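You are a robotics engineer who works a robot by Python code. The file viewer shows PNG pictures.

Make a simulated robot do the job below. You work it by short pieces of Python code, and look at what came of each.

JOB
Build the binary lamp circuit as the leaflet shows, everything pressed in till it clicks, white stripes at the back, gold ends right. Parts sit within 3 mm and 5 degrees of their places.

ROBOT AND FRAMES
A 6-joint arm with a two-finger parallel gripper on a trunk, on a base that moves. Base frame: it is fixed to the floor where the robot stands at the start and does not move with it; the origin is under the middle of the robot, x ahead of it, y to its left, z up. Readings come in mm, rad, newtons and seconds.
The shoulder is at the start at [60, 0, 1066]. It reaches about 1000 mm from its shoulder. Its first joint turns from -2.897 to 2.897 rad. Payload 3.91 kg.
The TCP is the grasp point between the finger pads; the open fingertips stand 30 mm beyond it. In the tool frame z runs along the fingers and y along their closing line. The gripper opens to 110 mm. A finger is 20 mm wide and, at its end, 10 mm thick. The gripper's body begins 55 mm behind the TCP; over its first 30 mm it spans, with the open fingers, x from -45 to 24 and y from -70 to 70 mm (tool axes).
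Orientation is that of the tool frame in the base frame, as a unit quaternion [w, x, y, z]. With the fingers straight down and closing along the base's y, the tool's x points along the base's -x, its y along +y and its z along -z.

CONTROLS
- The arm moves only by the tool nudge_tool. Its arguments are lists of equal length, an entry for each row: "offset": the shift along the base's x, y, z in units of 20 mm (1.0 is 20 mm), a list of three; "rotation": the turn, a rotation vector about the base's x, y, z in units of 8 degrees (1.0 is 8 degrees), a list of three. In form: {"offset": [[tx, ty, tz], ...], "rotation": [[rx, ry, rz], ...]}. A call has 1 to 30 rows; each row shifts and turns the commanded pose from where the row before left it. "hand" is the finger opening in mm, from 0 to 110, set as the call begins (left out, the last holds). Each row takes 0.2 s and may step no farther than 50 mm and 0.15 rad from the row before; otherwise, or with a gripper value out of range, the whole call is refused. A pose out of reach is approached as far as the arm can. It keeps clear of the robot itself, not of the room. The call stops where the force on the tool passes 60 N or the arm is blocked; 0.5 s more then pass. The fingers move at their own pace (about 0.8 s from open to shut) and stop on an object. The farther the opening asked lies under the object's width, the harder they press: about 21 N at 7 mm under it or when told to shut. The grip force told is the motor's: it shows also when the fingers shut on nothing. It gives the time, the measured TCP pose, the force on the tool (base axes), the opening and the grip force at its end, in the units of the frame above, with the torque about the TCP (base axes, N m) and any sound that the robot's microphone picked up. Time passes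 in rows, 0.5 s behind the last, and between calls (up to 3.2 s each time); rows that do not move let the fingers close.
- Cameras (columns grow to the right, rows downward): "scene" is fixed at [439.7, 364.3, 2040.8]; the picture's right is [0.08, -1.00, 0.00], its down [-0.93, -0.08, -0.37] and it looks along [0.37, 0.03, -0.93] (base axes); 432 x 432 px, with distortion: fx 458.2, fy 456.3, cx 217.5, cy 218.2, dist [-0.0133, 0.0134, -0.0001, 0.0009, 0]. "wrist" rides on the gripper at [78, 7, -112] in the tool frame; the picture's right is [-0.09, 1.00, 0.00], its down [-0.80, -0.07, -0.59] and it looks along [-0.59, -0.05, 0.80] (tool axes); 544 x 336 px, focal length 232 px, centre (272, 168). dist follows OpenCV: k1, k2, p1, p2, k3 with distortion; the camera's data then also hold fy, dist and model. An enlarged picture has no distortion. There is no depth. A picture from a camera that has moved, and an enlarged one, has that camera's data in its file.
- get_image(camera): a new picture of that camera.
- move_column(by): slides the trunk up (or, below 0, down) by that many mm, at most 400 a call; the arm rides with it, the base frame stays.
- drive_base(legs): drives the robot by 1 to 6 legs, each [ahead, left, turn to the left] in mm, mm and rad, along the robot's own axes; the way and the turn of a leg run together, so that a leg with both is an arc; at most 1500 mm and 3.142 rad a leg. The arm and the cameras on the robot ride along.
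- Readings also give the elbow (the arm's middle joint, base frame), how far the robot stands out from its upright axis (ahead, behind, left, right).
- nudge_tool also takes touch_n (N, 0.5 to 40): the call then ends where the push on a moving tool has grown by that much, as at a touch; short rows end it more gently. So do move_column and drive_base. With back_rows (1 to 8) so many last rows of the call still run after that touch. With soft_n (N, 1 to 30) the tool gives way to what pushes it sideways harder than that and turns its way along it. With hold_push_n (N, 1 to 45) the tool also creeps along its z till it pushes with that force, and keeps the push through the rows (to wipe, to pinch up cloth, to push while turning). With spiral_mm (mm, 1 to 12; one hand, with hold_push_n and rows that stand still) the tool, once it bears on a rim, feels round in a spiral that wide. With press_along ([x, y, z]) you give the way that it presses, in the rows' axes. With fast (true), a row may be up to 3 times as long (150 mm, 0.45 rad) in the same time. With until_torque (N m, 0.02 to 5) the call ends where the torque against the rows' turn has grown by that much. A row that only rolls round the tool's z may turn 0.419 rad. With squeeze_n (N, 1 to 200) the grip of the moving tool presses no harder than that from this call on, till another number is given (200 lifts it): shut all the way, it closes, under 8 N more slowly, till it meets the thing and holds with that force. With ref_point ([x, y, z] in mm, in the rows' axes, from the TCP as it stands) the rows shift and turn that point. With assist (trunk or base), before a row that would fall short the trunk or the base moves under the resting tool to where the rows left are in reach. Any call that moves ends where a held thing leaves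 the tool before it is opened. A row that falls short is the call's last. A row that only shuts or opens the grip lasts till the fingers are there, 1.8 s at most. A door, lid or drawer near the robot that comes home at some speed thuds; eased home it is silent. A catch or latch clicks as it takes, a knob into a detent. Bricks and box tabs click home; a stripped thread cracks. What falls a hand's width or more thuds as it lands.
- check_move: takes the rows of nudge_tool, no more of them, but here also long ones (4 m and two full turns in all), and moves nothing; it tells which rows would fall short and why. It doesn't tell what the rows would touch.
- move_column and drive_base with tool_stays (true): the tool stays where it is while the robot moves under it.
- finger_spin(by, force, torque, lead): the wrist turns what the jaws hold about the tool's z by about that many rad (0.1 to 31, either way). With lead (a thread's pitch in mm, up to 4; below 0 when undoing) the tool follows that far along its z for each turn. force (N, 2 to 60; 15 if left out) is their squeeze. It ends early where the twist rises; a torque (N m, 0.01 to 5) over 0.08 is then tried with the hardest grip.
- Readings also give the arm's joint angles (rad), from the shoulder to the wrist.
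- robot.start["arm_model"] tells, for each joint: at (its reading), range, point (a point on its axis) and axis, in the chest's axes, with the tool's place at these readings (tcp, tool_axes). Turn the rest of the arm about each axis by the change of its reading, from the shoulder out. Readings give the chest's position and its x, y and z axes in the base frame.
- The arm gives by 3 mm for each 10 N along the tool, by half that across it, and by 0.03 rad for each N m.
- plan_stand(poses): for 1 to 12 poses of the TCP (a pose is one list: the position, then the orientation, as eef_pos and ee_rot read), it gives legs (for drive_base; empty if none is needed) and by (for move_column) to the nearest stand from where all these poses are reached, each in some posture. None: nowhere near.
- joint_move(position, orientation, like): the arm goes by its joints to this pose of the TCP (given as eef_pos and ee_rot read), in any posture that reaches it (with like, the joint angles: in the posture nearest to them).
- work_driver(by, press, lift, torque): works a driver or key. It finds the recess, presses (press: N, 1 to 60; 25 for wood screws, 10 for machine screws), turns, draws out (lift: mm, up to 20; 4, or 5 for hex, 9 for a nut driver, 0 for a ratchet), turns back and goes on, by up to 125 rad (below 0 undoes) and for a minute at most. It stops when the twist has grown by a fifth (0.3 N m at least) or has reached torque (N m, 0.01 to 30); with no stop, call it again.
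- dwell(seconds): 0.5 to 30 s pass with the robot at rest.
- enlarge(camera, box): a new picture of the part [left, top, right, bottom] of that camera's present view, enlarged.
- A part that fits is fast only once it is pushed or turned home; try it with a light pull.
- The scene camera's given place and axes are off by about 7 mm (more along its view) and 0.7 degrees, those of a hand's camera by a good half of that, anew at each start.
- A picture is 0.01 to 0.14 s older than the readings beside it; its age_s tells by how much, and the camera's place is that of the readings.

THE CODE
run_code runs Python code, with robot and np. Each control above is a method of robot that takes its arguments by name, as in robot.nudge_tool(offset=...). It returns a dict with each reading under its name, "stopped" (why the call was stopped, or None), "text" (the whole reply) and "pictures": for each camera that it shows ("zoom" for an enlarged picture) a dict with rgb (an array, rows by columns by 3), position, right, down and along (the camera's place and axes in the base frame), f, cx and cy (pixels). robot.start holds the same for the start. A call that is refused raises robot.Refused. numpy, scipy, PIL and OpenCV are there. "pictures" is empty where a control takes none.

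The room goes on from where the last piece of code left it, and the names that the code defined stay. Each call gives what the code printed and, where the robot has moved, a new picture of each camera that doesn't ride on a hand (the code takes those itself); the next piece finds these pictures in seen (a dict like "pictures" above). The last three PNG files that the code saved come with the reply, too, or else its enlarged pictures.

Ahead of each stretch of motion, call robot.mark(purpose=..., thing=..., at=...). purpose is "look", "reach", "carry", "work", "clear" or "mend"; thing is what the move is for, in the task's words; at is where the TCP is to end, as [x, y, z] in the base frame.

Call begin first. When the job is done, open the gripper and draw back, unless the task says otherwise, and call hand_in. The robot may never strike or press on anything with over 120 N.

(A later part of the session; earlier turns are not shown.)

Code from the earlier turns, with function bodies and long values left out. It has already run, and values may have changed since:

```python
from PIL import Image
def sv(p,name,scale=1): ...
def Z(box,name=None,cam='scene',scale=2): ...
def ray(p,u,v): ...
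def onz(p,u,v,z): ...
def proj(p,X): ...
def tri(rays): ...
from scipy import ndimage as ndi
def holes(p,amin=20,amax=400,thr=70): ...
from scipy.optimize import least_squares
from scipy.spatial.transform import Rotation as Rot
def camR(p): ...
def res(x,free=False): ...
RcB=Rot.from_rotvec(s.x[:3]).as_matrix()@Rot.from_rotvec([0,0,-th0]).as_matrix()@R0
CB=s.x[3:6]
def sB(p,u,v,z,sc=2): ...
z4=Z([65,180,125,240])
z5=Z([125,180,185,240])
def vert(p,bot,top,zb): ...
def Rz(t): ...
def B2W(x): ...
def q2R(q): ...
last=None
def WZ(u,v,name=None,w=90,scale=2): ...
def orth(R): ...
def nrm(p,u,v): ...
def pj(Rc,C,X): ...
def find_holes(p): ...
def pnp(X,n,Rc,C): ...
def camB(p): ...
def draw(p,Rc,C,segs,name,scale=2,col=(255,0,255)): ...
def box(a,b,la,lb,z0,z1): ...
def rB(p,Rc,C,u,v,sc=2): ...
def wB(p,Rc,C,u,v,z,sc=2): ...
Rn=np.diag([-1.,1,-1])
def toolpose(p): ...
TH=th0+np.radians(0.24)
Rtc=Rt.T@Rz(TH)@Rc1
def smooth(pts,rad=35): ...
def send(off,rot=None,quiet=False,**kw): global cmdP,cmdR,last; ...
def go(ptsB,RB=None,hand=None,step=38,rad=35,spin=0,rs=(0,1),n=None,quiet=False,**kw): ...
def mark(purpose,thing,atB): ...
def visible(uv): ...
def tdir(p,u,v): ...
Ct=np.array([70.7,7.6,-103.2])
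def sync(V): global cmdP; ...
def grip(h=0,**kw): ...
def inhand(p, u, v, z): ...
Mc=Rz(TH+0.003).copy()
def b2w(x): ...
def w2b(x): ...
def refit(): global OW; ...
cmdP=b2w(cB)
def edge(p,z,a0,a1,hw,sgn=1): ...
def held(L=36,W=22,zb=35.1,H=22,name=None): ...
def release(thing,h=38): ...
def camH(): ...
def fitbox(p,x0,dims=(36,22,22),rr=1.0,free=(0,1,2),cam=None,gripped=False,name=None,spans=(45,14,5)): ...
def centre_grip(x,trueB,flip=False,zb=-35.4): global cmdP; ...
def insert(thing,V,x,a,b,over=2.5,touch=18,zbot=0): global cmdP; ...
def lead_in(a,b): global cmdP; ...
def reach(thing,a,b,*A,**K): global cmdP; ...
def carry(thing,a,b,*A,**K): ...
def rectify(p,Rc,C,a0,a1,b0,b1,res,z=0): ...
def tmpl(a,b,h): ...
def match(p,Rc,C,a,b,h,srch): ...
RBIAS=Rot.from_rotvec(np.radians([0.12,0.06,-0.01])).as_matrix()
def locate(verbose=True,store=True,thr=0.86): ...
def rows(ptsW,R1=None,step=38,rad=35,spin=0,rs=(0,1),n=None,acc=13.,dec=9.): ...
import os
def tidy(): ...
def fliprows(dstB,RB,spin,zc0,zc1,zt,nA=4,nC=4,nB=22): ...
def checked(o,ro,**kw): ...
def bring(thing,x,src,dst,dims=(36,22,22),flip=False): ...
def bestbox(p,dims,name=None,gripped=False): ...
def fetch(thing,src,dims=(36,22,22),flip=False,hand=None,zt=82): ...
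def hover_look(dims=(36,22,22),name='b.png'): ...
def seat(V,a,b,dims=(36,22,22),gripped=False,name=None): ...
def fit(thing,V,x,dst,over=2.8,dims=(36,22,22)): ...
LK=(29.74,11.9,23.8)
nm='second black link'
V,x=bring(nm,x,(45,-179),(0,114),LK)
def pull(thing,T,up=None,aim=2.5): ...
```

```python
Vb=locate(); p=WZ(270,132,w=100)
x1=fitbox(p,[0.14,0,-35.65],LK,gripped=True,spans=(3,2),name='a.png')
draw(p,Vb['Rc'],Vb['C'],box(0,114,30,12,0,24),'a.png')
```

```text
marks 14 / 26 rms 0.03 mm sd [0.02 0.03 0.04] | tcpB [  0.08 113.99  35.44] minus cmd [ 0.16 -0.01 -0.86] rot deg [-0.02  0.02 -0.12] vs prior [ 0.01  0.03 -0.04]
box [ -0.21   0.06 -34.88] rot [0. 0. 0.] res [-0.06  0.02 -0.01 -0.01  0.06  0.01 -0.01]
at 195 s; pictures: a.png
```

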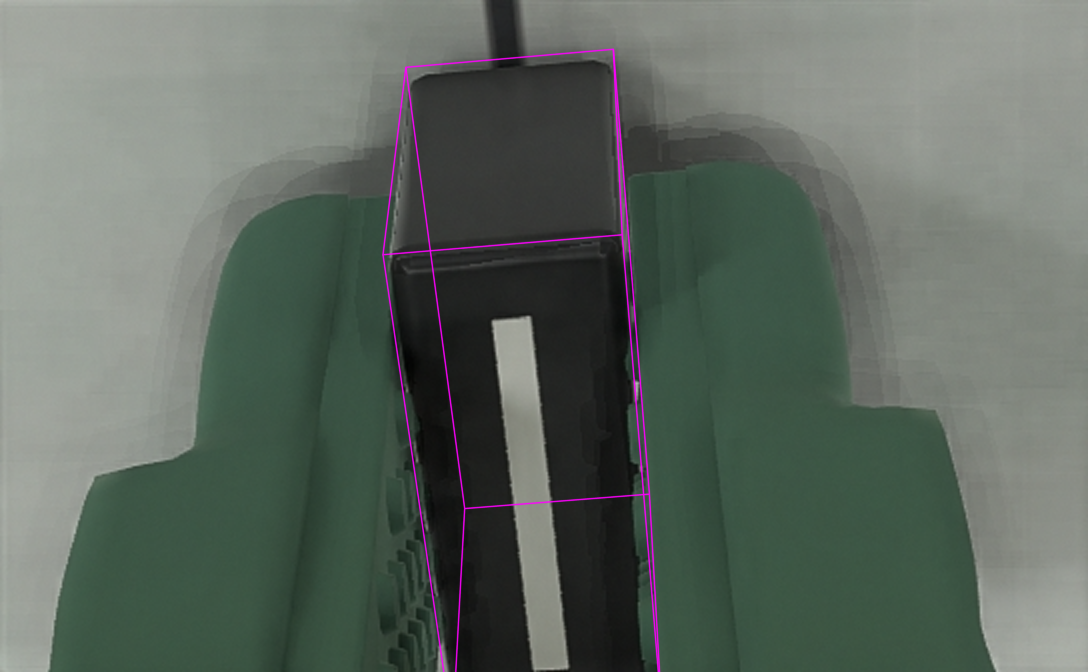

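```python
def fit(thing,V,x,dst,over=3.0,dims=(36,22,22)):
    assert V['ok'] and np.abs(x[:3]-[0,0,-35.4]).max()<3 and abs(x[1]-.1)<.4 and V['sd'][3:].max()<.35,'look'
    r,T=insert(thing,V,x,*dst,over=over)
    assert r.get('heard')=='snap' and not r['stopped'],'no snap'
    r=pull(thing,T,aim=3.0); Vb=locate(store=False); sv(Vb['w'],'a.png',1)
    print('above seat',(Vb['PB']-T).round(2)); assert Vb['PB'][2]-T[2]<1.0 and not r.get('heard'),'seat'
    return T
release(nm,h=30)
nm='third black link'
x=fetch(nm,(105,-229),LK); V,x=bring(nm,x,(105,-229),(0,57),LK); tidy()
```

```text
cmdB [ -0.1 114.   36.3] readB [  1.2 113.7  35.8] F [-0.5 -0.3  0. ] gap 30.2 0.0 n 1
  cmdB [ 105. -229.   33.] readB [ 105.3 -228.4   31.2] F [ 0.5  0.5 -0.8] gap 30.2 0.1 n 16
box [  0.63  -1.44 -34.88] rot [0. 0. 0.] res [ 0.1  -0.17  0.1   0.1   0.    0.    0.05 -0.03 -0.05  0.03 -0.34 -0.11]
  cmdB [ 105.  -230.5   33. ] readB [ 105.1 -229.1   32.4] F [ 0.3  0.6 -0.4] gap 11.1 21.8 n 3
  cmdB [-0. 57. 56.] readB [ 0.7 55.6 55.3] F [0.3 1.5 1. ] gap 11.0 21.3 n 15
marks 12 / 26 rms 0.04 mm sd [0.04 0.04 0.08] | tcpB [ 0.97 56.86 54.75] minus cmd [ 0.97 -0.14 -1.25] rot deg [ 0.03  0.11 -0.11] vs prior [-0.06 -0.01  0.04]
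box [  0.33  -0.07 -34.8 ] rot [0. 0. 0.] res [ 0.24 -0.11 -0.   -0.    0.01 -0.03 -0.14  0.02  0.02  0.19]
at 205 s; pictures: scene, sum.png
```

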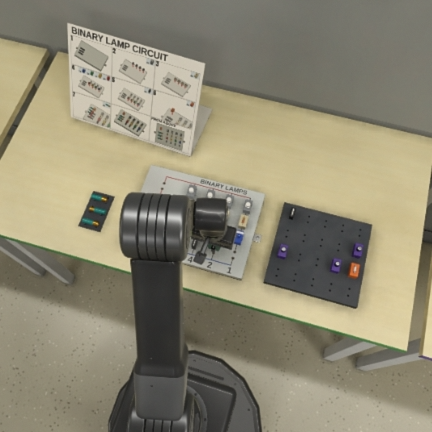

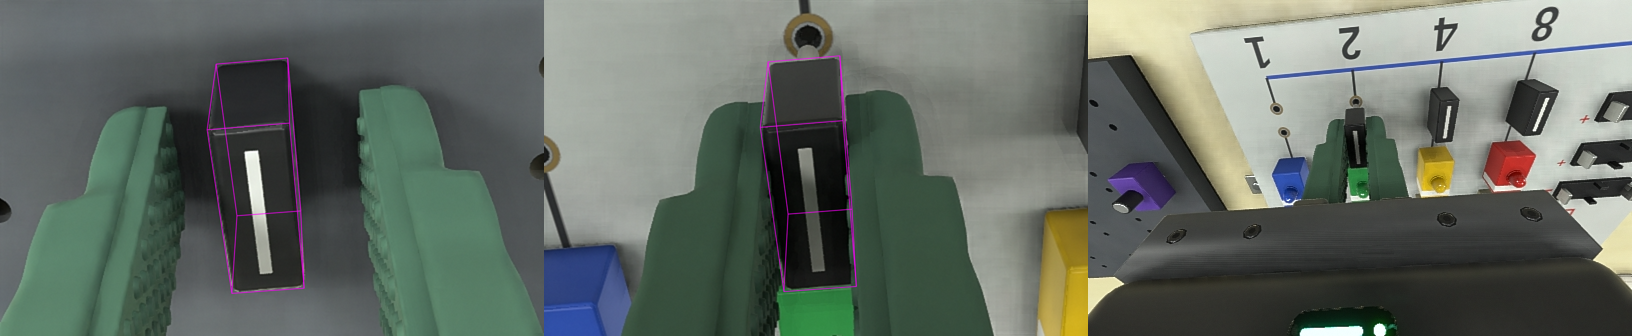

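```python
T=fit(nm,V,x,(0,57),dims=LK); release(nm,h=30)
nm='fourth black link'
x=fetch(nm,(165,-129),LK); V,x=bring(nm,x,(165,-129),(0,0),LK); tidy()
```

```text
cmdB [-0.3 57.1 31.5] readB [-0.4 55.5 34.5] F [-0.1 -0.8  5.5] gap 11.0 20.8 n 6
heard snap
  cmdB [-0.3 57.1 34.2] readB [-0.4 55.5 34.5] F [ 1.3 -1.9 -0.7] gap 11.0 21.8 n 4
pull mean force [0.48, -3.17, -1.03] None
marks 12 / 26 rms 0.04 mm sd [0.03 0.03 0.07] | tcpB [-0.11 56.91 34.63] minus cmd [ 0.15 -0.14  0.44] rot deg [ 0.06  0.1  -0.1 ] vs prior [-0.06 -0.01 -0.06]
above seat [ 0.15 -0.14  0.18]
  cmdB [-0.3 57.1 34.2] readB [-1.3 58.2 35.2] F [-0.2  1.3 -0.1] gap 29.9 0.1 n 1
  cmdB [ 165. -129.   33.] readB [ 165.1 -129.1   35.6] F [ 0.   0.  -0.2] gap 29.9 0.0 n 14
box [  0.93   0.14 -37.34] rot [0. 0. 0.] res [ 0.07  0.07  0.18  0.19 -0.01 -0.01  0.01 -0.04 -0.05 -0.01 -0.13 -0.04]
  cmdB [ 165.  -129.    31.1] readB [ 166.  -129.6   34.1] F [ 0.1 -0.4  0.8] gap 11.3 20.4 n 3
  cmdB [ 0.  0. 56.] readB [ 1.3 -0.5 54.5] F [-0.5  0.6 -0.7] gap 10.9 20.6 n 13
marks 10 / 26 rms 0.04 mm sd [0.05 0.05 0.18] | tcpB [-0.18  1.03 55.5 ] minus cmd [-0.18  1.03 -0.5 ] rot deg [ 0.04  0.21 -0.07] vs prior [-0.01  0.01  0.02]
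box [  1.12  -0.04 -35.38] rot [0. 0. 0.] res [-0.05 -0.12 -0.01  0.03  0.03 -0.01 -0.05  0.06  0.05  0.  ]
at 216 s; pictures: scene, sum.png
```

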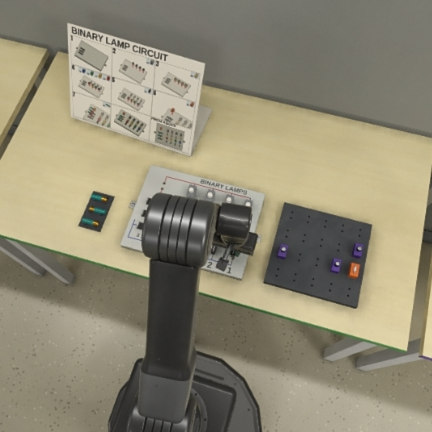

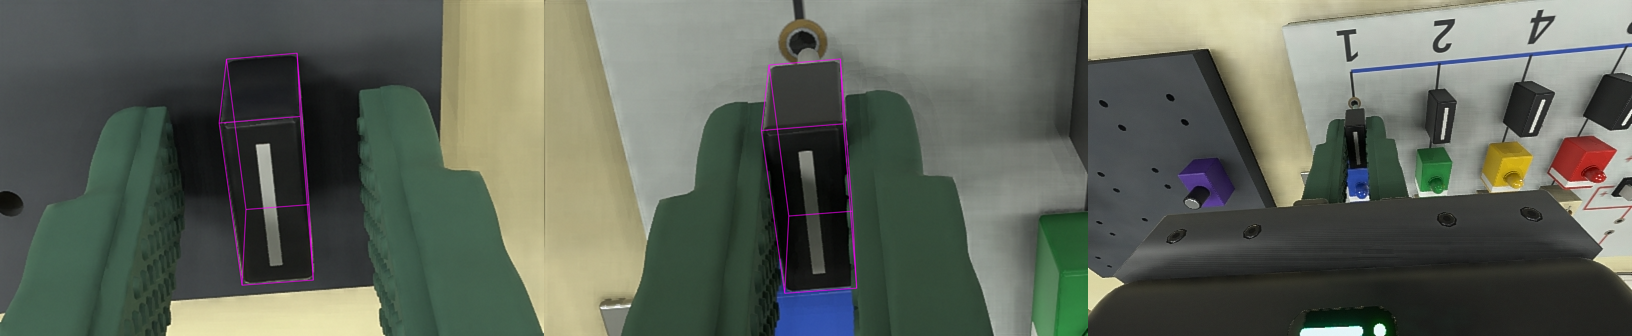

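```python
T=fit(nm,V,x,(0,0),dims=LK); release(nm,h=38)
nm='orange fuse'
x=fetch(nm,(45,-329)); Z([118,158,272,288],'d.png')
V,x=bring(nm,x,(45,-329),(150,261)); tidy()
```

```text
cmdB [-1.  0. 32.] readB [ 0.1 -0.3 35.8] F [-0.5  1.3 11.3] gap 10.9 20.9 n 6
heard snap
  cmdB [-1.   0.  36.6] readB [ 0.2 -0.2 35.8] F [-2.3 -0.2 -4.1] gap 10.9 20.3 n 4
pull mean force [-2.0, 0.34, -3.29] None
marks 7 / 24 rms 0.04 mm sd [0.05 0.05 0.19] | tcpB [-0.7  -0.1  35.07] minus cmd [ 0.3  -0.12 -1.58] rot deg [ 0.06  0.24 -0.05] vs prior [ 0.05 -0.04 -0.04]
above seat [ 0.3  -0.12  0.03]
  cmdB [-1.   0.  36.6] readB [-0.1 -0.5 35.6] F [-0.5  0.1 -0.6] gap 38.1 0.1 n 1
  cmdB [  45. -329.   33.] readB [  45.6 -330.8   33.1] F [-0.1 -0.4  0. ] gap 38.1 0.0 n 15
box [ -0.15   0.91 -35.81] rot [0. 0. 0.] res [ 0.03  0.03  0.04  0.09 -0.07 -0.03 -0.02 -0.06  0.03  0.03  0.01  0.01]
  cmdB [  45.  -328.2   33. ] readB [  45.8 -329.8   35. ] F [-0.8  0.8  0.7] gap 21.1 21.3 n 3
  cmdB [150. 261.  56.] readB [150.6 260.4  56.7] F [ 0.4 -1.1 -0.3] gap 21.1 20.7 n 22
marks 11 / 25 rms 0.02 mm sd [0.05 0.06 0.19] | tcpB [150.05 260.65  55.44] minus cmd [ 0.05 -0.35 -0.56] rot deg [ 0.04 -0.03 -0.09] vs prior [ 0.03 -0.01 -0.02]
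box [ -0.34   0.06 -36.39] rot [0. 0. 0.] res [ 0.08  0.11 -0.11 -0.03 -0.01 -0.09  0.05  0.04  0.04  0.03]
at 231 s; pictures: scene, d.png, sum.png
```

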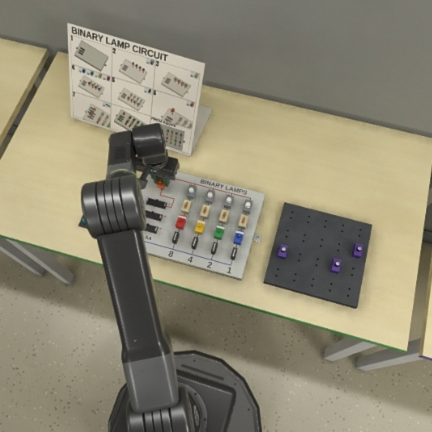

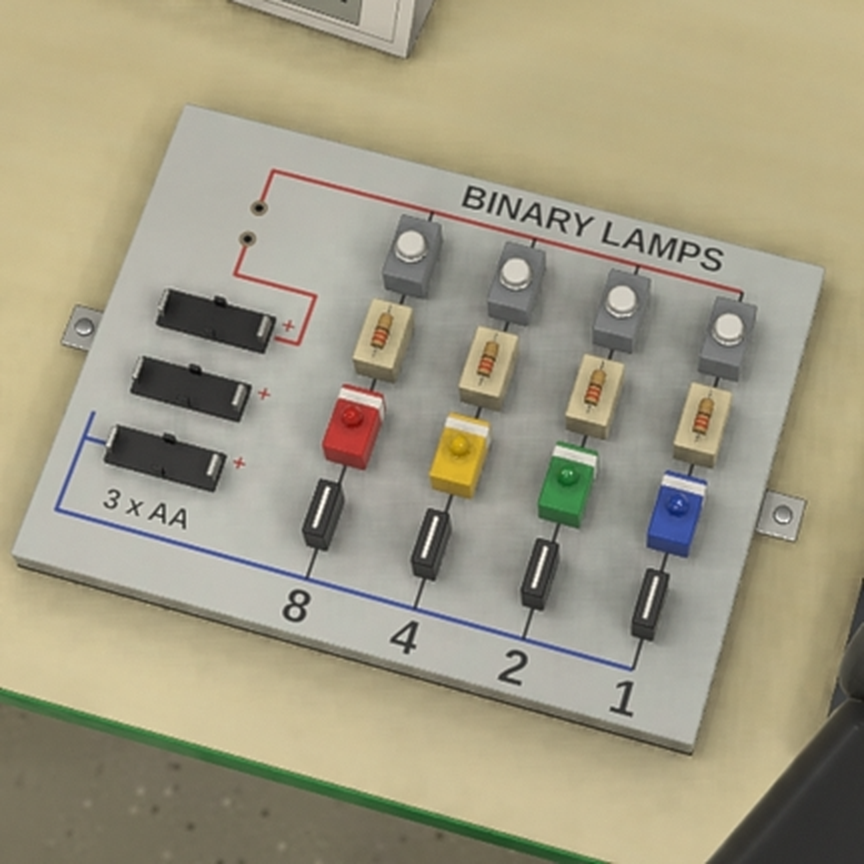

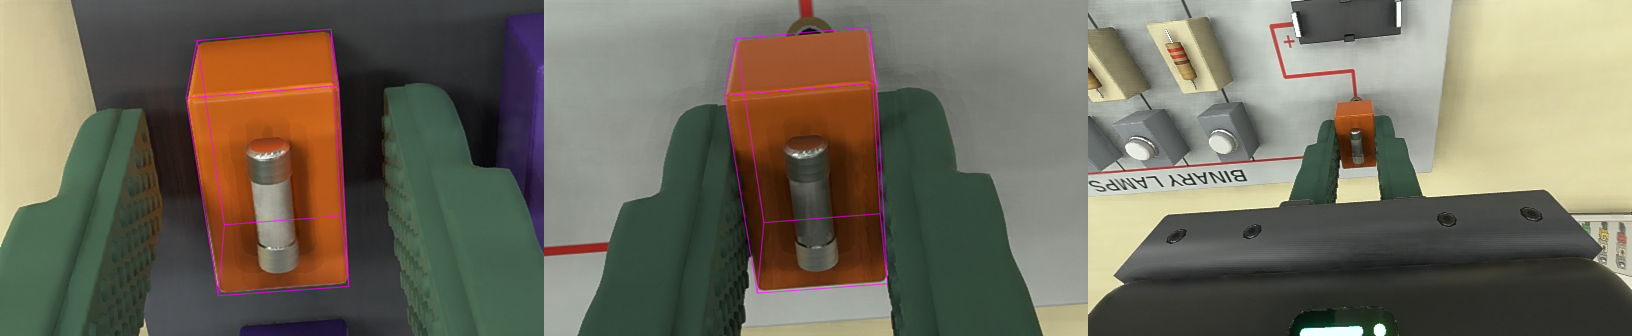

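```python
VH=V; hA=WZ(240,28,'h1.png'); hB=WZ(295,24,'h2.png')
T=fit(nm,V,x,(150,261))
if os.path.exists('a.png'): os.remove('a.png')
```

```text
cmdB [150.3 260.9  33. ] readB [151.1 260.5  37.6] F [ 1.2 -3.5  7.6] gap 21.1 21.1 n 6
heard snap
  cmdB [150.3 260.9  37.6] readB [151.1 260.5  37.6] F [ 0.6 -2.3 -2.3] gap 21.1 20.8 n 4
pull mean force [0.98, -2.33, -1.73] None
marks 10 / 22 rms 0.02 mm sd [0.06 0.06 0.18] | tcpB [150.66 261.01  35.9 ] minus cmd [ 0.33  0.09 -1.65] rot deg [ 0.03  0.08 -0.07] vs prior [-0.01 -0.01 -0.04]
above seat [ 0.33  0.09 -0.14]
at 234 s; pictures: scene, h1.png, h2.png
```

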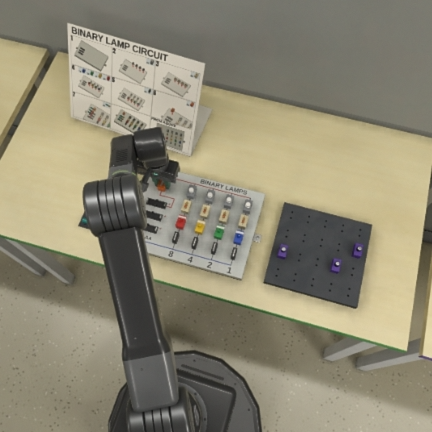

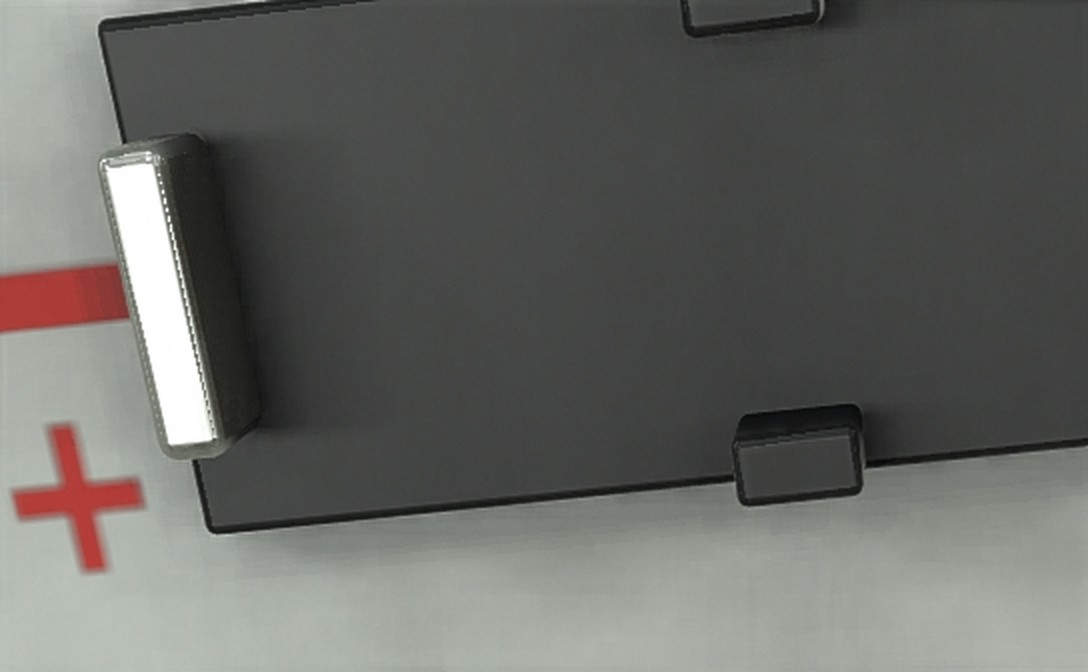

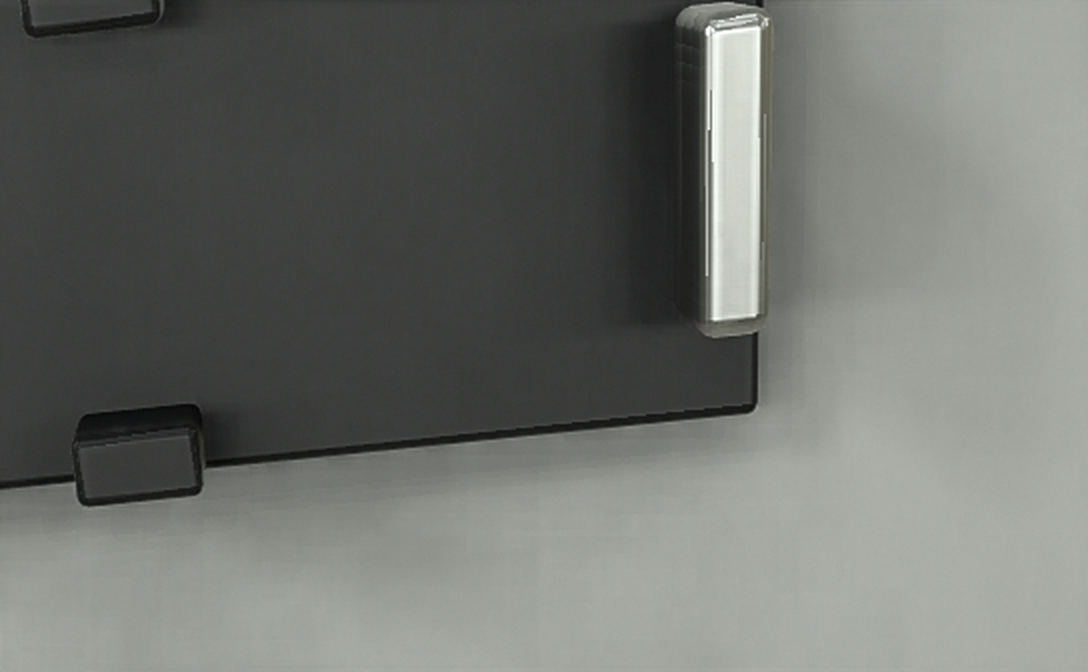

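```python
RH,CH=VH['Rc'],VH['C']
for nm_,pw,cw,cs in [('clip top',hA,(798,466),(463,279)),('plate R',hA,(160,305),(573,349)),('plate L',hB,(737,175),(319,281)),('base corner BR',hA,(209,533),(608,327))]:
    print(nm_,tri([rB(pw,RH,CH,*cw),rB(z5,RcB,CB,*cs)]))
for z in (2,3): print('base',z,[wB(hA,RH,CH,*c,z)[:2] for c in [(98,18),(207,534)]],wB(hB,RH,CH,759,411,z)[:2])
for z in (7,8,9): print('clip',z,[wB(hA,RH,CH,*c,z)[:2] for c in [(731,432),(863,420),(866,495),(739,507),(685,38)]])
for z in (14,16): print('plates',z,[wB(hA,RH,CH,*c,z)[:2] for c in [(98,153),(165,148),(222,455),(160,461)]],[wB(hB,RH,CH,*c,z)[:2] for c in [(703,18),(773,12),(768,333),(700,338)]])
Image.fromarray(z5['rgb'][115:220,140:315]).resize((1050,630),Image.BICUBIC).save('a.png')
Image.fromarray(z4['rgb'][85:185,175:330]).resize((930,600),Image.BICUBIC).save('b.png')
```

```text
clip top (array([ 99.058, 261.016,  10.925]), [np.float64(0.08710692156190229), np.float64(0.08710692156187644)])
plate R (array([ 89.732, 233.625,  13.312]), [np.float64(0.12500003384541053), np.float64(0.1250000338454598)])
plate L (array([ 89.907, 288.634,  12.709]), [np.float64(0.006447451479824763), np.float64(0.0064474514798034425)])
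base corner BR (array([100.345, 231.023,   2.768]), [np.float64(0.04892818778424448), np.float64(0.048928187784286294)])
base 2 [array([ 79.395, 230.876]), array([100.528, 230.704])] [100.526 291.322]
base 3 [array([ 79.395, 231.115]), array([100.392, 230.944])] [100.391 291.175]
clip 7 [array([ 97.805, 257.859]), array([ 97.867, 264.188]), array([101.032, 264.007]), array([100.997, 257.829]), array([ 82.406, 257.83 ])]
clip 8 [array([ 97.683, 257.928]), array([ 97.745, 264.215]), array([100.889, 264.036]), array([100.854, 257.898]), array([ 82.386, 257.899])]
clip 9 [array([ 97.561, 257.997]), array([ 97.622, 264.242]), array([100.745, 264.064]), array([100.711, 257.966]), array([ 82.366, 257.968])]
plates 14 [array([ 84.035, 232.477]), array([ 84.115, 235.404]), array([ 95.795, 235.051]), array([ 95.78, 232.17])] [array([ 84.117, 286.946]), array([ 84.172, 289.891]), array([ 95.874, 289.905]), array([ 95.797, 286.874])]
plates 16 [array([ 83.97 , 232.973]), array([ 84.049, 235.859]), array([ 95.567, 235.511]), array([ 95.552, 232.67 ])] [array([ 84.05 , 286.688]), array([ 84.105, 289.592]), array([ 95.645, 289.606]), array([ 95.569, 286.617])]
at 234 s; pictures: a.png, b.png
```

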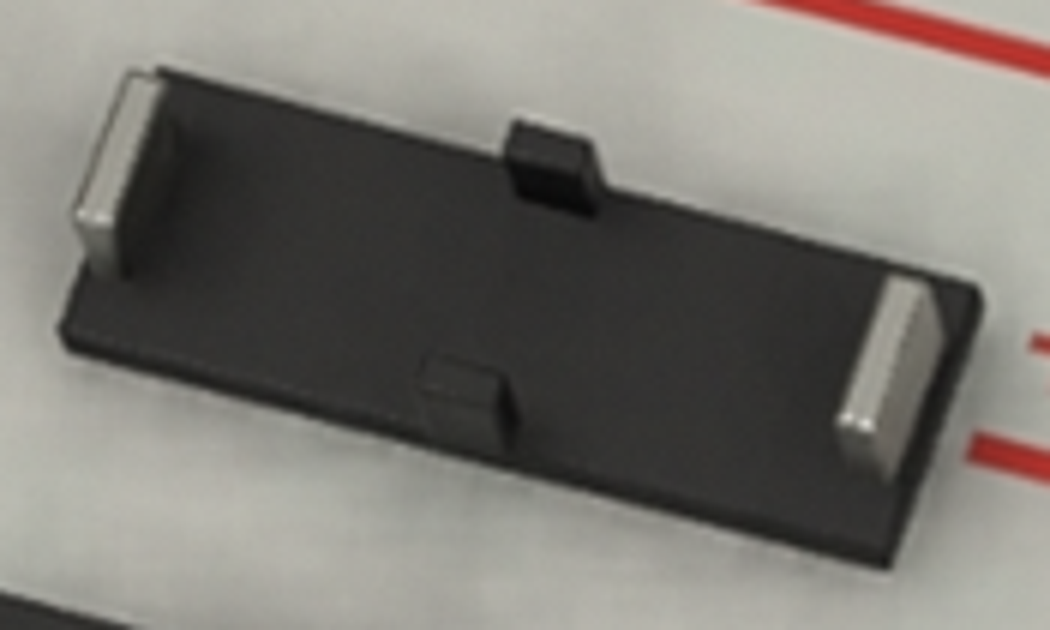

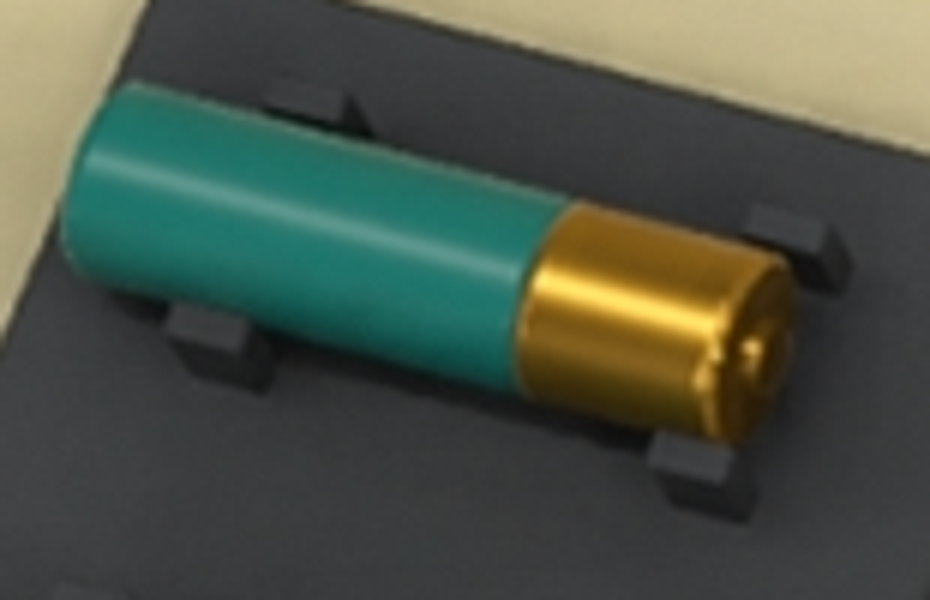

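```python
for n in ('a.png','b.png','c.png','d.png','h1.png','h2.png'):
    if os.path.exists(n): os.remove(n)
Rp=Rz(np.pi/2)@Rn; Rm=Rz(-np.pi/2)@Rn
release(nm,h=32)
nm='first AA cell'
c=w2b(cmdP); mark('reach',nm,[64.5,431.5,17])
o,ro,_,_=rows([b2w([c[0],c[1],84]),b2w([64.5,431.5,84]),b2w([64.5,431.5,42])],Rz(TH)@Rp,42,[(20,50),(50,25)],1,(0.24,0.95))
print(np.c_[c+np.cumsum(o@Mc,0),np.degrees(np.cumsum(ro[:,2]))].round(0)[:7])
r=checked(o,ro)
wC=robot.get_image(camera='wrist')['pictures']['wrist']; sv(wC,'a.png',2); cA=WZ(268,118,'b.png',w=160)
```

```text
cmdB [150.3 260.9  37.6] readB [151.  260.5  37.8] F [-0.3 -0.3 -0.4] gap 31.9 0.0 n 1
[[150. 261.  42.   0.]
 [150. 261.  54.   0.]
 [150. 261.  68.   0.]
 [147. 268.  77.   3.]
 [139. 284.  82.  12.]
 [127. 306.  84.  20.]
 [113. 334.  84.  29.]]
  cmdB [ 64.5 431.5  42. ] readB [ 66.6 431.5  43.7] F [-0.1 -0.2 -0.5] gap 31.9 0.0 n 15
at 238 s; pictures: scene, a.png, b.png
```

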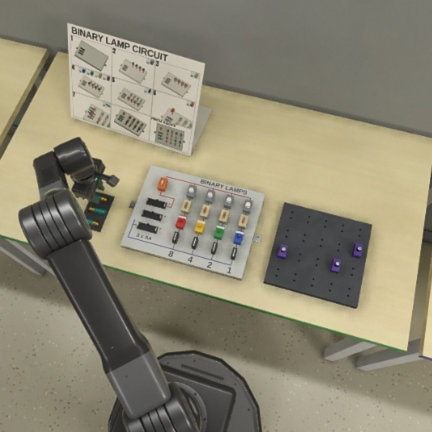

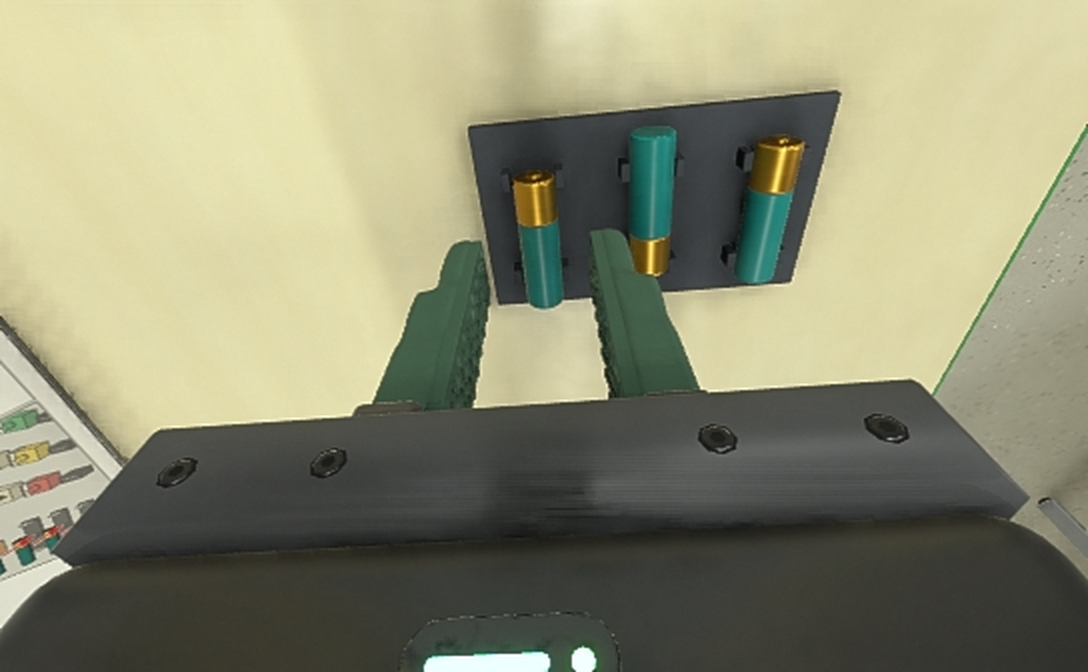

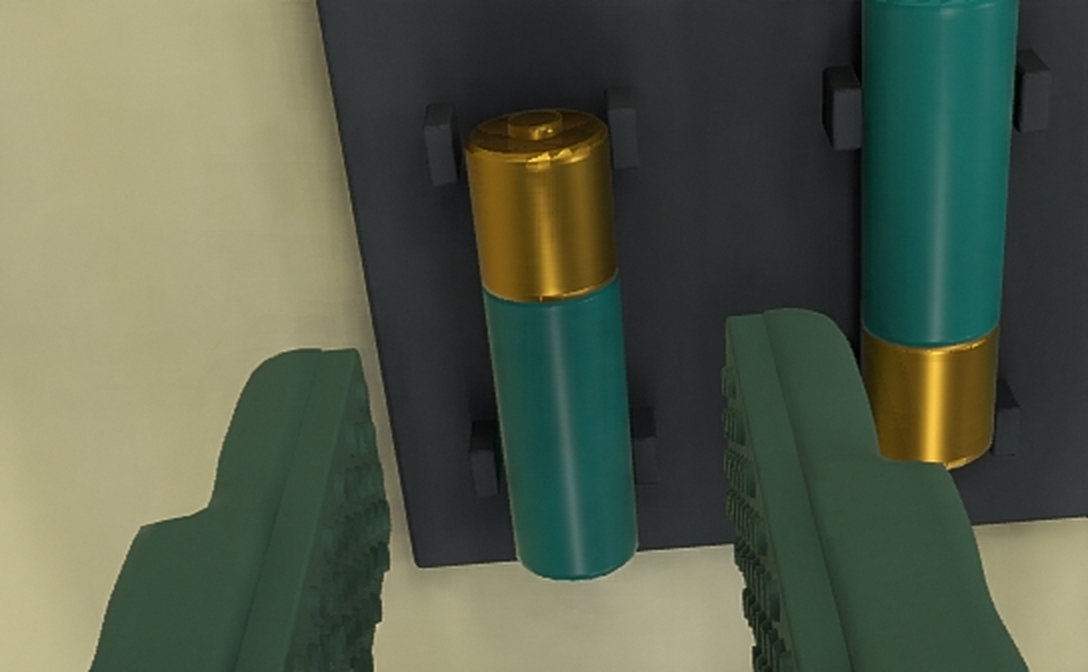

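```python
cs=[(235,63),(419,46),(396,140),(250,152)]
cz=[WZ(*c) for c in cs]
o=np.vstack([np.hstack([cz[0]['rgb'],cz[1]['rgb']]),np.hstack([cz[3]['rgb'],cz[2]['rgb']])]); Image.fromarray(o).save('a.png')
cN=WZ(268,100,'b.png'); cF=WZ(272,140,'c.png')
```

```text
at 238 s; pictures: a.png, b.png, c.png
```

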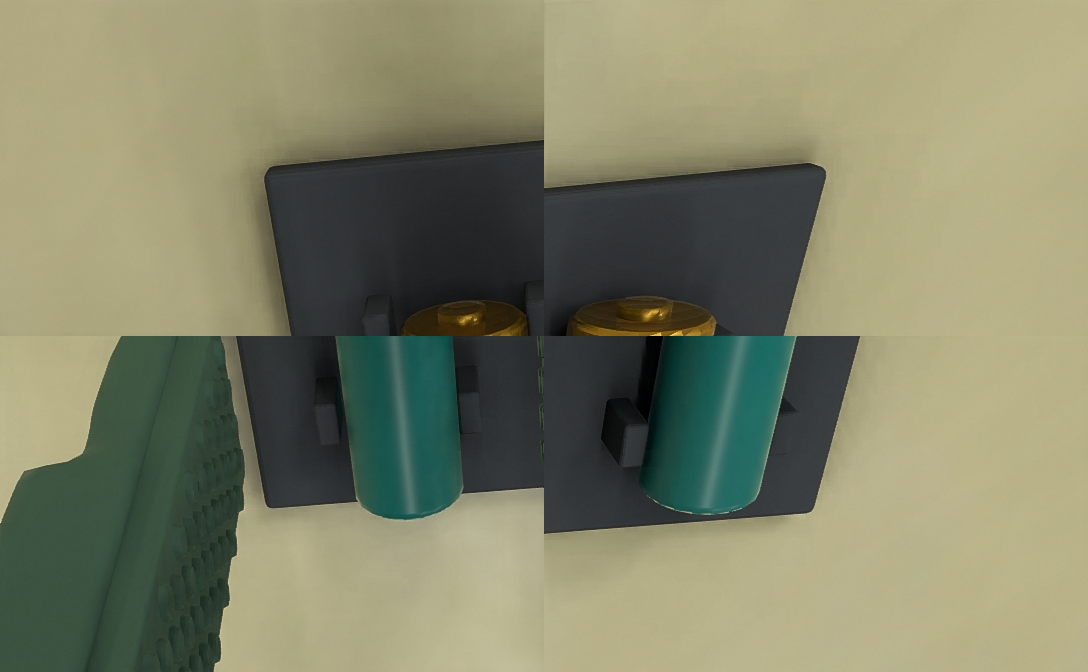

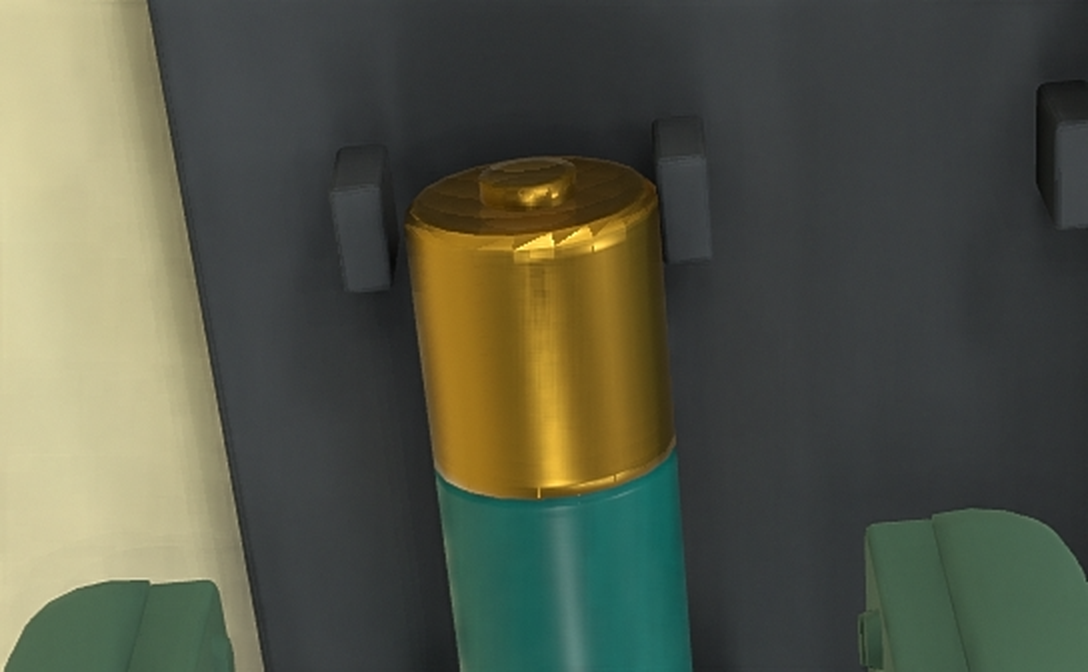

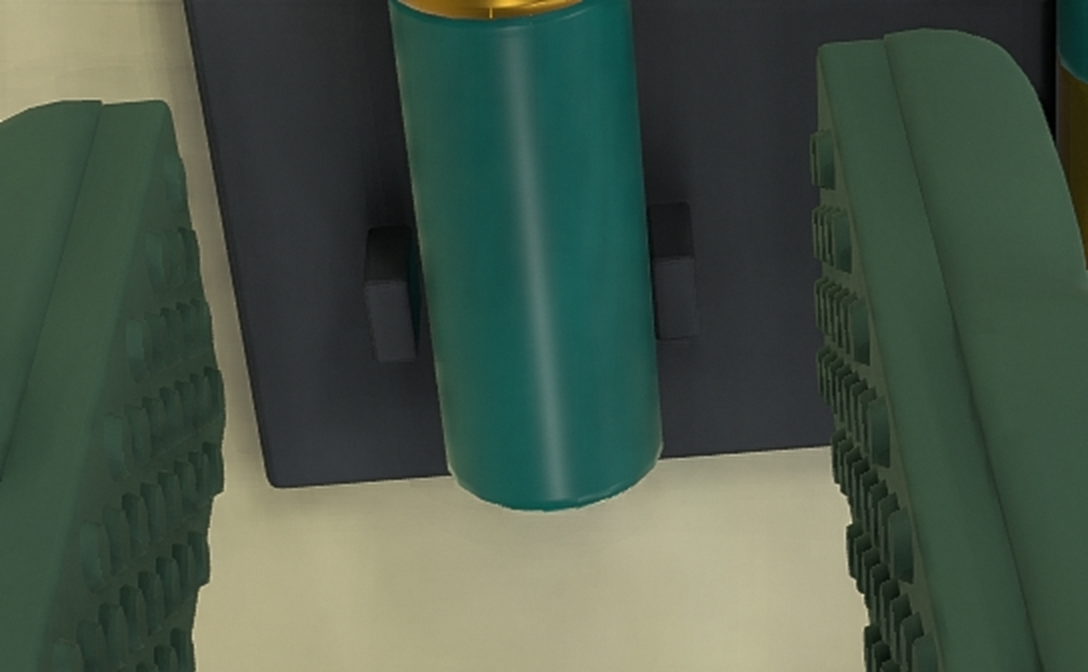

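```python
for h in (2,3): fitbox(z4,[25,430,-20],(120,70,h),rr=0.8,free=(0,1,5),cam=(RcB,CB),spans=(5,3))
fitbox(z4,[25,430,-20],(120,70,3),rr=0.8,free=(0,1,2,5),cam=(RcB,CB),spans=(5,3))
def prior(w):
    P,R=toolpose(w); return RBIAS@Rz(-TH)@R@Rtc, w2b(P+R@Ct)
RC,CC=prior(wC)
pT=WZ(327,100,w=230)
for h in (2,3): xt=fitbox(pT,[25,430,-20],(120,70,h),rr=0.8,free=(0,1,2,5),cam=(RC,CC),spans=(12,5,3),name='a.png')
print(CC-RC@Rtc.T@Ct)
```

```text
box [ 24.54 430.39 -20.  ] rot [0. 0. 0.] res [0.14 0.2  0.16 0.2  0.13 0.16 0.17 0.15]
box [ 24.41 430.19 -20.  ] rot [ 0.  0. -0.] res [ 0.01 -0.01 -0.01  0.01 -0.03 -0.02 -0.08  0.02]
box [ 24.41 430.2  -20.02] rot [ 0.  0. -0.] res [ 0.02  0.    0.    0.02 -0.01  0.   -0.05  0.04]
box [ 26.38 429.6  -19.8 ] rot [0.   0.   0.28] res [ 0.06  0.14  0.07  0.68 -0.04 -0.06 -0.05 -0.04]
box [ 26.34 429.78 -20.91] rot [0.   0.   0.32] res [ 0.02  0.07 -0.01  0.53  0.   -0.06 -0.06  0.01]
[ 66.137 431.319  41.353]
at 238 s; pictures: a.png
```

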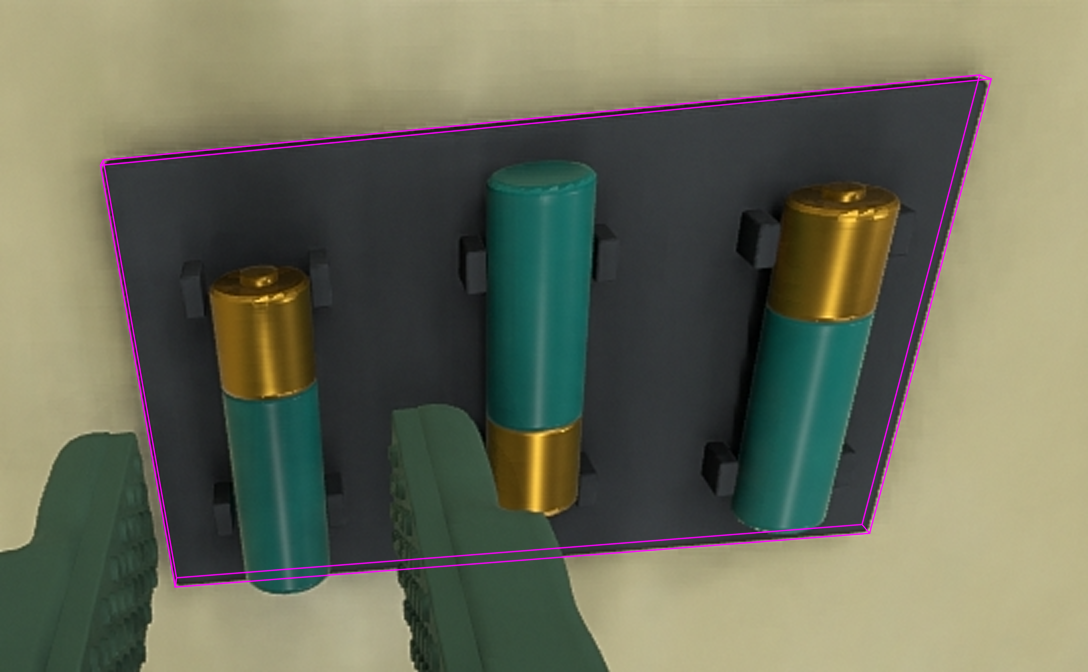

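```python
def rebase(Rc,C,xfit,true):
    Q=Rz(-xfit[5]); return Q@Rc, np.array(true)+Q@(C-xfit[:3])
RC2,CC2=rebase(RC,CC,xt,[24.41,430.2,-20]); PBc=CC2-RC2@Rtc.T@Ct; print('tcp',PBc,np.degrees(Rot.from_matrix(RC2@Rtc.T@Rp.T).as_rotvec()))
sidesL=[(cN,407,235),(cN,433,465),(cN,459,668),(cF,389,2),(cF,449,465)];sidesR=[(cN,659,205),(cN,677,450),(cN,690,668),(cF,632,2),(cF,663,450)]
def f(y):
    out=[];e=np.array([np.sin(y[2]),np.cos(y[2]),0])
    for p,u,v in sidesL+sidesR:
        o,d=rB(p,RC2,CC2,u,v);m=np.cross(e,d);m/=np.linalg.norm(m);out.append(abs(m@(o-[y[0],435,-17+y[1]]))-y[1])
    return out
s=least_squares(f,[64.4,7.2,0]);print(s.x,np.round(s.fun,2)); rC=s.x[1];zc=-17+rC
print('far top',wB(cF,RC2,CC2,548,512,zc+rC),'band',wB(cN,RC2,CC2,560,497,zc+rC),'near top',wB(cN,RC2,CC2,540,243,zc+rC),'near bottom',wB(cN,RC2,CC2,533,155,zc-rC),'nub',wB(cN,RC2,CC2,526,172,zc), 'near sides',wB(cN,RC2,CC2,406,218,zc),wB(cN,RC2,CC2,658,194,zc))
for z in (-11,-10): print('posts',z,wB(cN,RC2,CC2,356,186,z),wB(cN,RC2,CC2,367,291,z),wB(cF,RC2,CC2,385,283,z),wB(cF,RC2,CC2,395,361,z))
print('post feet',wB(cN,RC2,CC2,362,146,-17),wB(cF,RC2,CC2,390,227,-17))
print('scene nub',sB(z4,603,288,zc),'scene far top',sB(z4,372,240,zc+rC*.9))
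```

```text
tcp [ 64.213 431.52   42.268] [ 0.02   0.046 -0.099]
[63.868  7.114  0.003] [-0.08  0.1   0.09 -0.01 -0.1   0.    0.03 -0.12  0.07  0.02]
far top [ 64.412 459.125  -2.773] band [ 63.491 425.439  -2.773] near top [ 63.177 410.957  -2.773] near bottom [ 63.705 410.673 -17.   ] nub [ 63.871 409.375  -9.886] near sides [ 70.798 411.297  -9.886] [ 56.697 411.236  -9.886]
posts -11 [ 73.449 409.638 -11.   ] [ 73.652 415.589 -11.   ] [ 73.648 446.215 -11.   ] [ 73.706 451.965 -11.   ]
posts -10 [ 73.341 409.326 -10.   ] [ 73.543 415.239 -10.   ] [ 73.539 445.669 -10.   ] [ 73.596 451.382 -10.   ]
post feet [ 73.435 409.282 -17.   ] [ 73.47  445.415 -17.   ]
scene nub [ 64.052 410.666  -9.886] scene far top [ 58.735 458.512  -3.484]
at 238 s; pictures: none, as the robot has not moved
```

```python
def fitcell(p,x0,cam=None,flip=False,gripped=False,name=None,span=10,axis=np.array([1.,0,0]),free=(0,1,2)):
    # centre of the cell in the camera's frame; axis points away from the camera
    Rc,C=cam or camH(); im=np.log(p['rgb'].astype(float)+15); r=7.13; x=np.r_[x0[:3],0,0].astype(float)
    topix=lambda X:pj(Rc,C,X)*p['f']+[p['cx'],p['cy']]
    def frame(x):
        lat=np.cross([0,0,1],axis); R=Rot.from_rotvec(x[3]*np.array([0,0,1.])+x[4]*lat).as_matrix(); return R@axis,R@lat,R@[0,0,1.]
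    ends=[(24.72,r),(-8.96,r),(-23.73,-r)] if not flip else [(23.3,r),(8.9,r),(-24.9,-r)]
    def search(Q,nn,sp):
        ss=np.arange(-sp,sp+.01,.25);G=Q[None]+ss[:,None,None]*nn-.5
        S=np.stack([ndi.map_coordinates(im[...,k],[G[...,1],G[...,0]],order=1,mode='nearest') for k in range(3)],2)
        g=np.median(np.linalg.norm(ndi.gaussian_filter1d(S,3,axis=0,order=1),axis=2),axis=1)*np.exp(-.5*(ss/sp)**2)
        return Q[len(Q)//2]+ss[g.argmax()]*nn
    for sp in (span,5,3):
        e,l,u=frame(x);M=[]
        v=x[:3]-C;v-=(v@e)*e;dist=np.linalg.norm(v);v/=dist;w_=np.cross(e,v)
        for sg in(-1,1):
            n=sg*w_*np.sqrt(1-(r/dist)**2)-v*r/dist
            for t0,t1 in ([(-21,-14)] if gripped else [(-21,-11),(-6,6),(10,21)]):
                Q=topix(x[:3]+r*n+np.linspace(t0,t1,21)[:,None]*e);t=Q[-1]-Q[0];t/=np.linalg.norm(t)
                M.append(('s',search(Q,np.array([-t[1],t[0]]),sp),sg))
        for s_,h in ends:
            an=np.linspace(-.35,.35,21);Q=topix(x[:3]+s_*e+h*(np.cos(an)[:,None]*u+np.sin(an)[:,None]*l))
            t=topix(x[:3]+(s_+1)*e+h*u)[0]-Q[10];M.append(('e',search(Q,t/np.linalg.norm(t),sp),(s_,h)))
        def f(y):
            xx=x.copy();xx[list(free)]=y;e,l,u=frame(xx);out=[]
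            for k,q,a in M:
                d=Rc@np.append(nrm(p,*q),1);d/=np.linalg.norm(d)
                if k=='s': m=np.cross(e,d);m/=np.linalg.norm(m);out.append(abs(m@(C-xx[:3]))-r)
                else: m=np.cross(l,d);m/=np.linalg.norm(m);out.append(m@(C-(xx[:3]+a[0]*e+a[1]*u)))
            return out
        s=least_squares(f,x[list(free)],loss='soft_l1',f_scale=.15);x[list(free)]=s.x
    print('cell',x[:3].round(2),'yaw,pitch',np.degrees(x[3:]).round(2),'res',np.round(s.fun,2))
    if name:
        e,l,u=frame(x);segs=[];an=np.linspace(0,2*np.pi,33)
        for s_ in ((25.1,-8.96,-23.75) if not flip else (23.75,8.96,-25.1)):
            P=x[:3]+s_*e+r*(np.cos(an)[:,None]*u+np.sin(an)[:,None]*l);segs+=list(zip(P[:-1],P[1:]))
        draw(p,Rc,C,segs,name)
    return x
pAll=WZ(330,110,w=190)
cells=[fitcell(pAll,g0,cam=(RC2,CC2),flip=fl,axis=np.array([0,1.,0]),span=8,free=(0,1,2,3)) for g0,fl in [([63.9,434.4,-9.85],False),([24.4,425,-9.85],True),([-15.6,430,-9.85],False)]]
cmdP=b2w(PBc)
mark('reach',nm,[63.9,432.5,17.6])
go([[63.9,432.5,35],[63.9,432.5,17.6]],hand=27,step=14,rad=3,quiet=True)
p=WZ(270,136,w=160); x=fitcell(p,[1.9,0,-27.5],name='a.png',span=22)
```

```text
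cell [ 63.98 434.68 -10.5 ] yaw,pitch [0.12 0.  ] res [-0.03 -0.02  0.06 -0.08  0.09  0.01 -0.02  0.06 -0.04]
cell [ 24.35 425.13 -10.43] yaw,pitch [0.99 0.  ] res [ 0.1   0.08  0.05  0.1   0.08  0.05  0.5  -0.15 -0.03]
cell [-15.09 430.1   -8.45] yaw,pitch [-0.29  0.  ] res [-0.1   0.07  0.01 -0.06 -0.01  0.05 -0.06  0.32 -0.1 ]
  cmdB [ 63.9 432.5  17.6] readB [ 65.2 433.8  17.1] F [-0.5  0.  -0.3] gap 27.1 0.1 n 3
cell [  1.67  -0.38 -28.97] yaw,pitch [0. 0.] res [-0.05  0.04  0.05 -0.15  0.08  0.09 -0.02  0.09 -0.06]
at 239 s; pictures: scene, a.png
```

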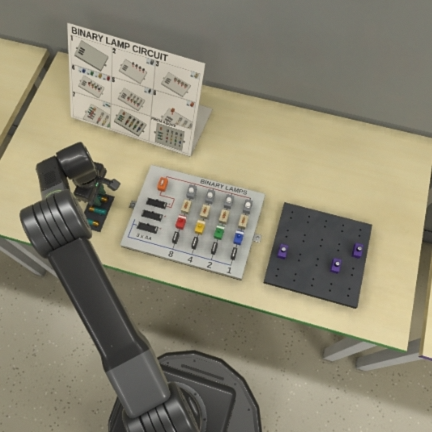

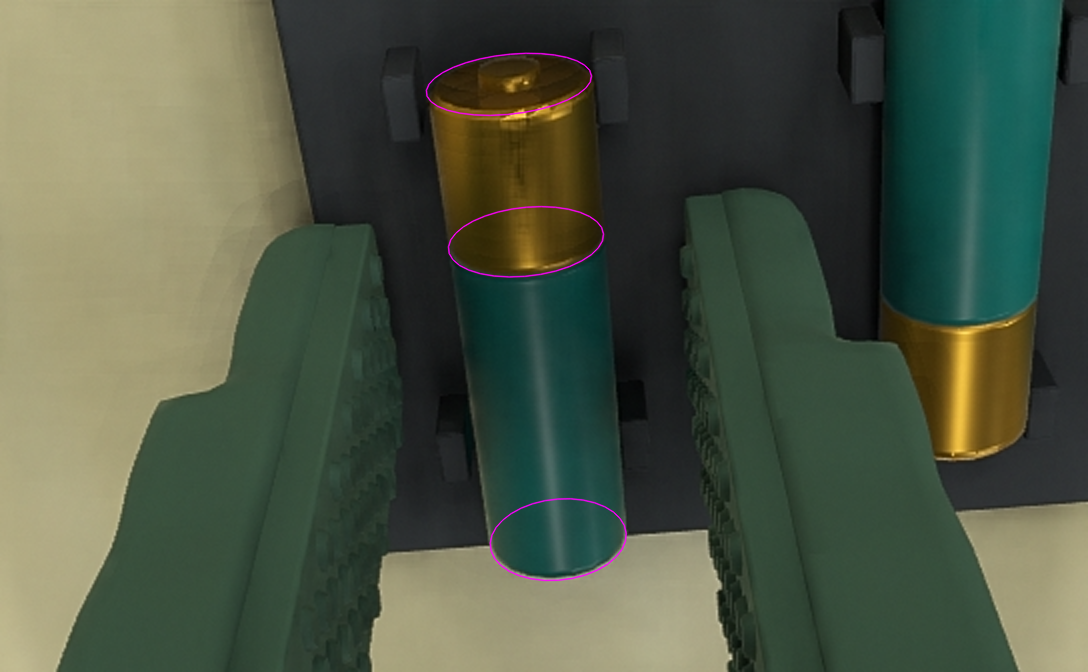

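```python
def trayloc(name=None):
    w=robot.get_image(camera='wrist')['pictures']['wrist']; Rc,C=prior(w)
    uv=pj(Rc,C,np.array([[24.41+i*60,430.2+j*35,-18] for i in(-1,1) for j in(-1,1)]))*231.7+[272,168]
    c=(uv.max(0)+uv.min(0))/2; p=WZ(*c,w=int(min(540,max(np.ptp(uv[:,0]),np.ptp(uv[:,1])*1.62)+24)))
    xt=fitbox(p,[24.41,430.2,-20],(120,70,3),rr=0.8,free=(0,1,2),cam=(Rc,C),spans=(8,4,2),name=name)
    Rc,C=rebase(Rc,C,xt,[24.41,430.2,-20]); PB=C-Rc@Rtc.T@Ct; print('tcp from tray',PB.round(2)); return dict(Rc=Rc,C=C,PB=PB,w=w)
Vt=trayloc('a.png')
```

```text
box [ 25.98 430.62 -20.26] rot [0. 0. 0.] res [ 0.    0.   -0.07  0.09 -0.   -0.   -0.24  0.18]
tcp from tray [ 63.43 433.24  18.1 ]
at 239 s; pictures: a.png
```

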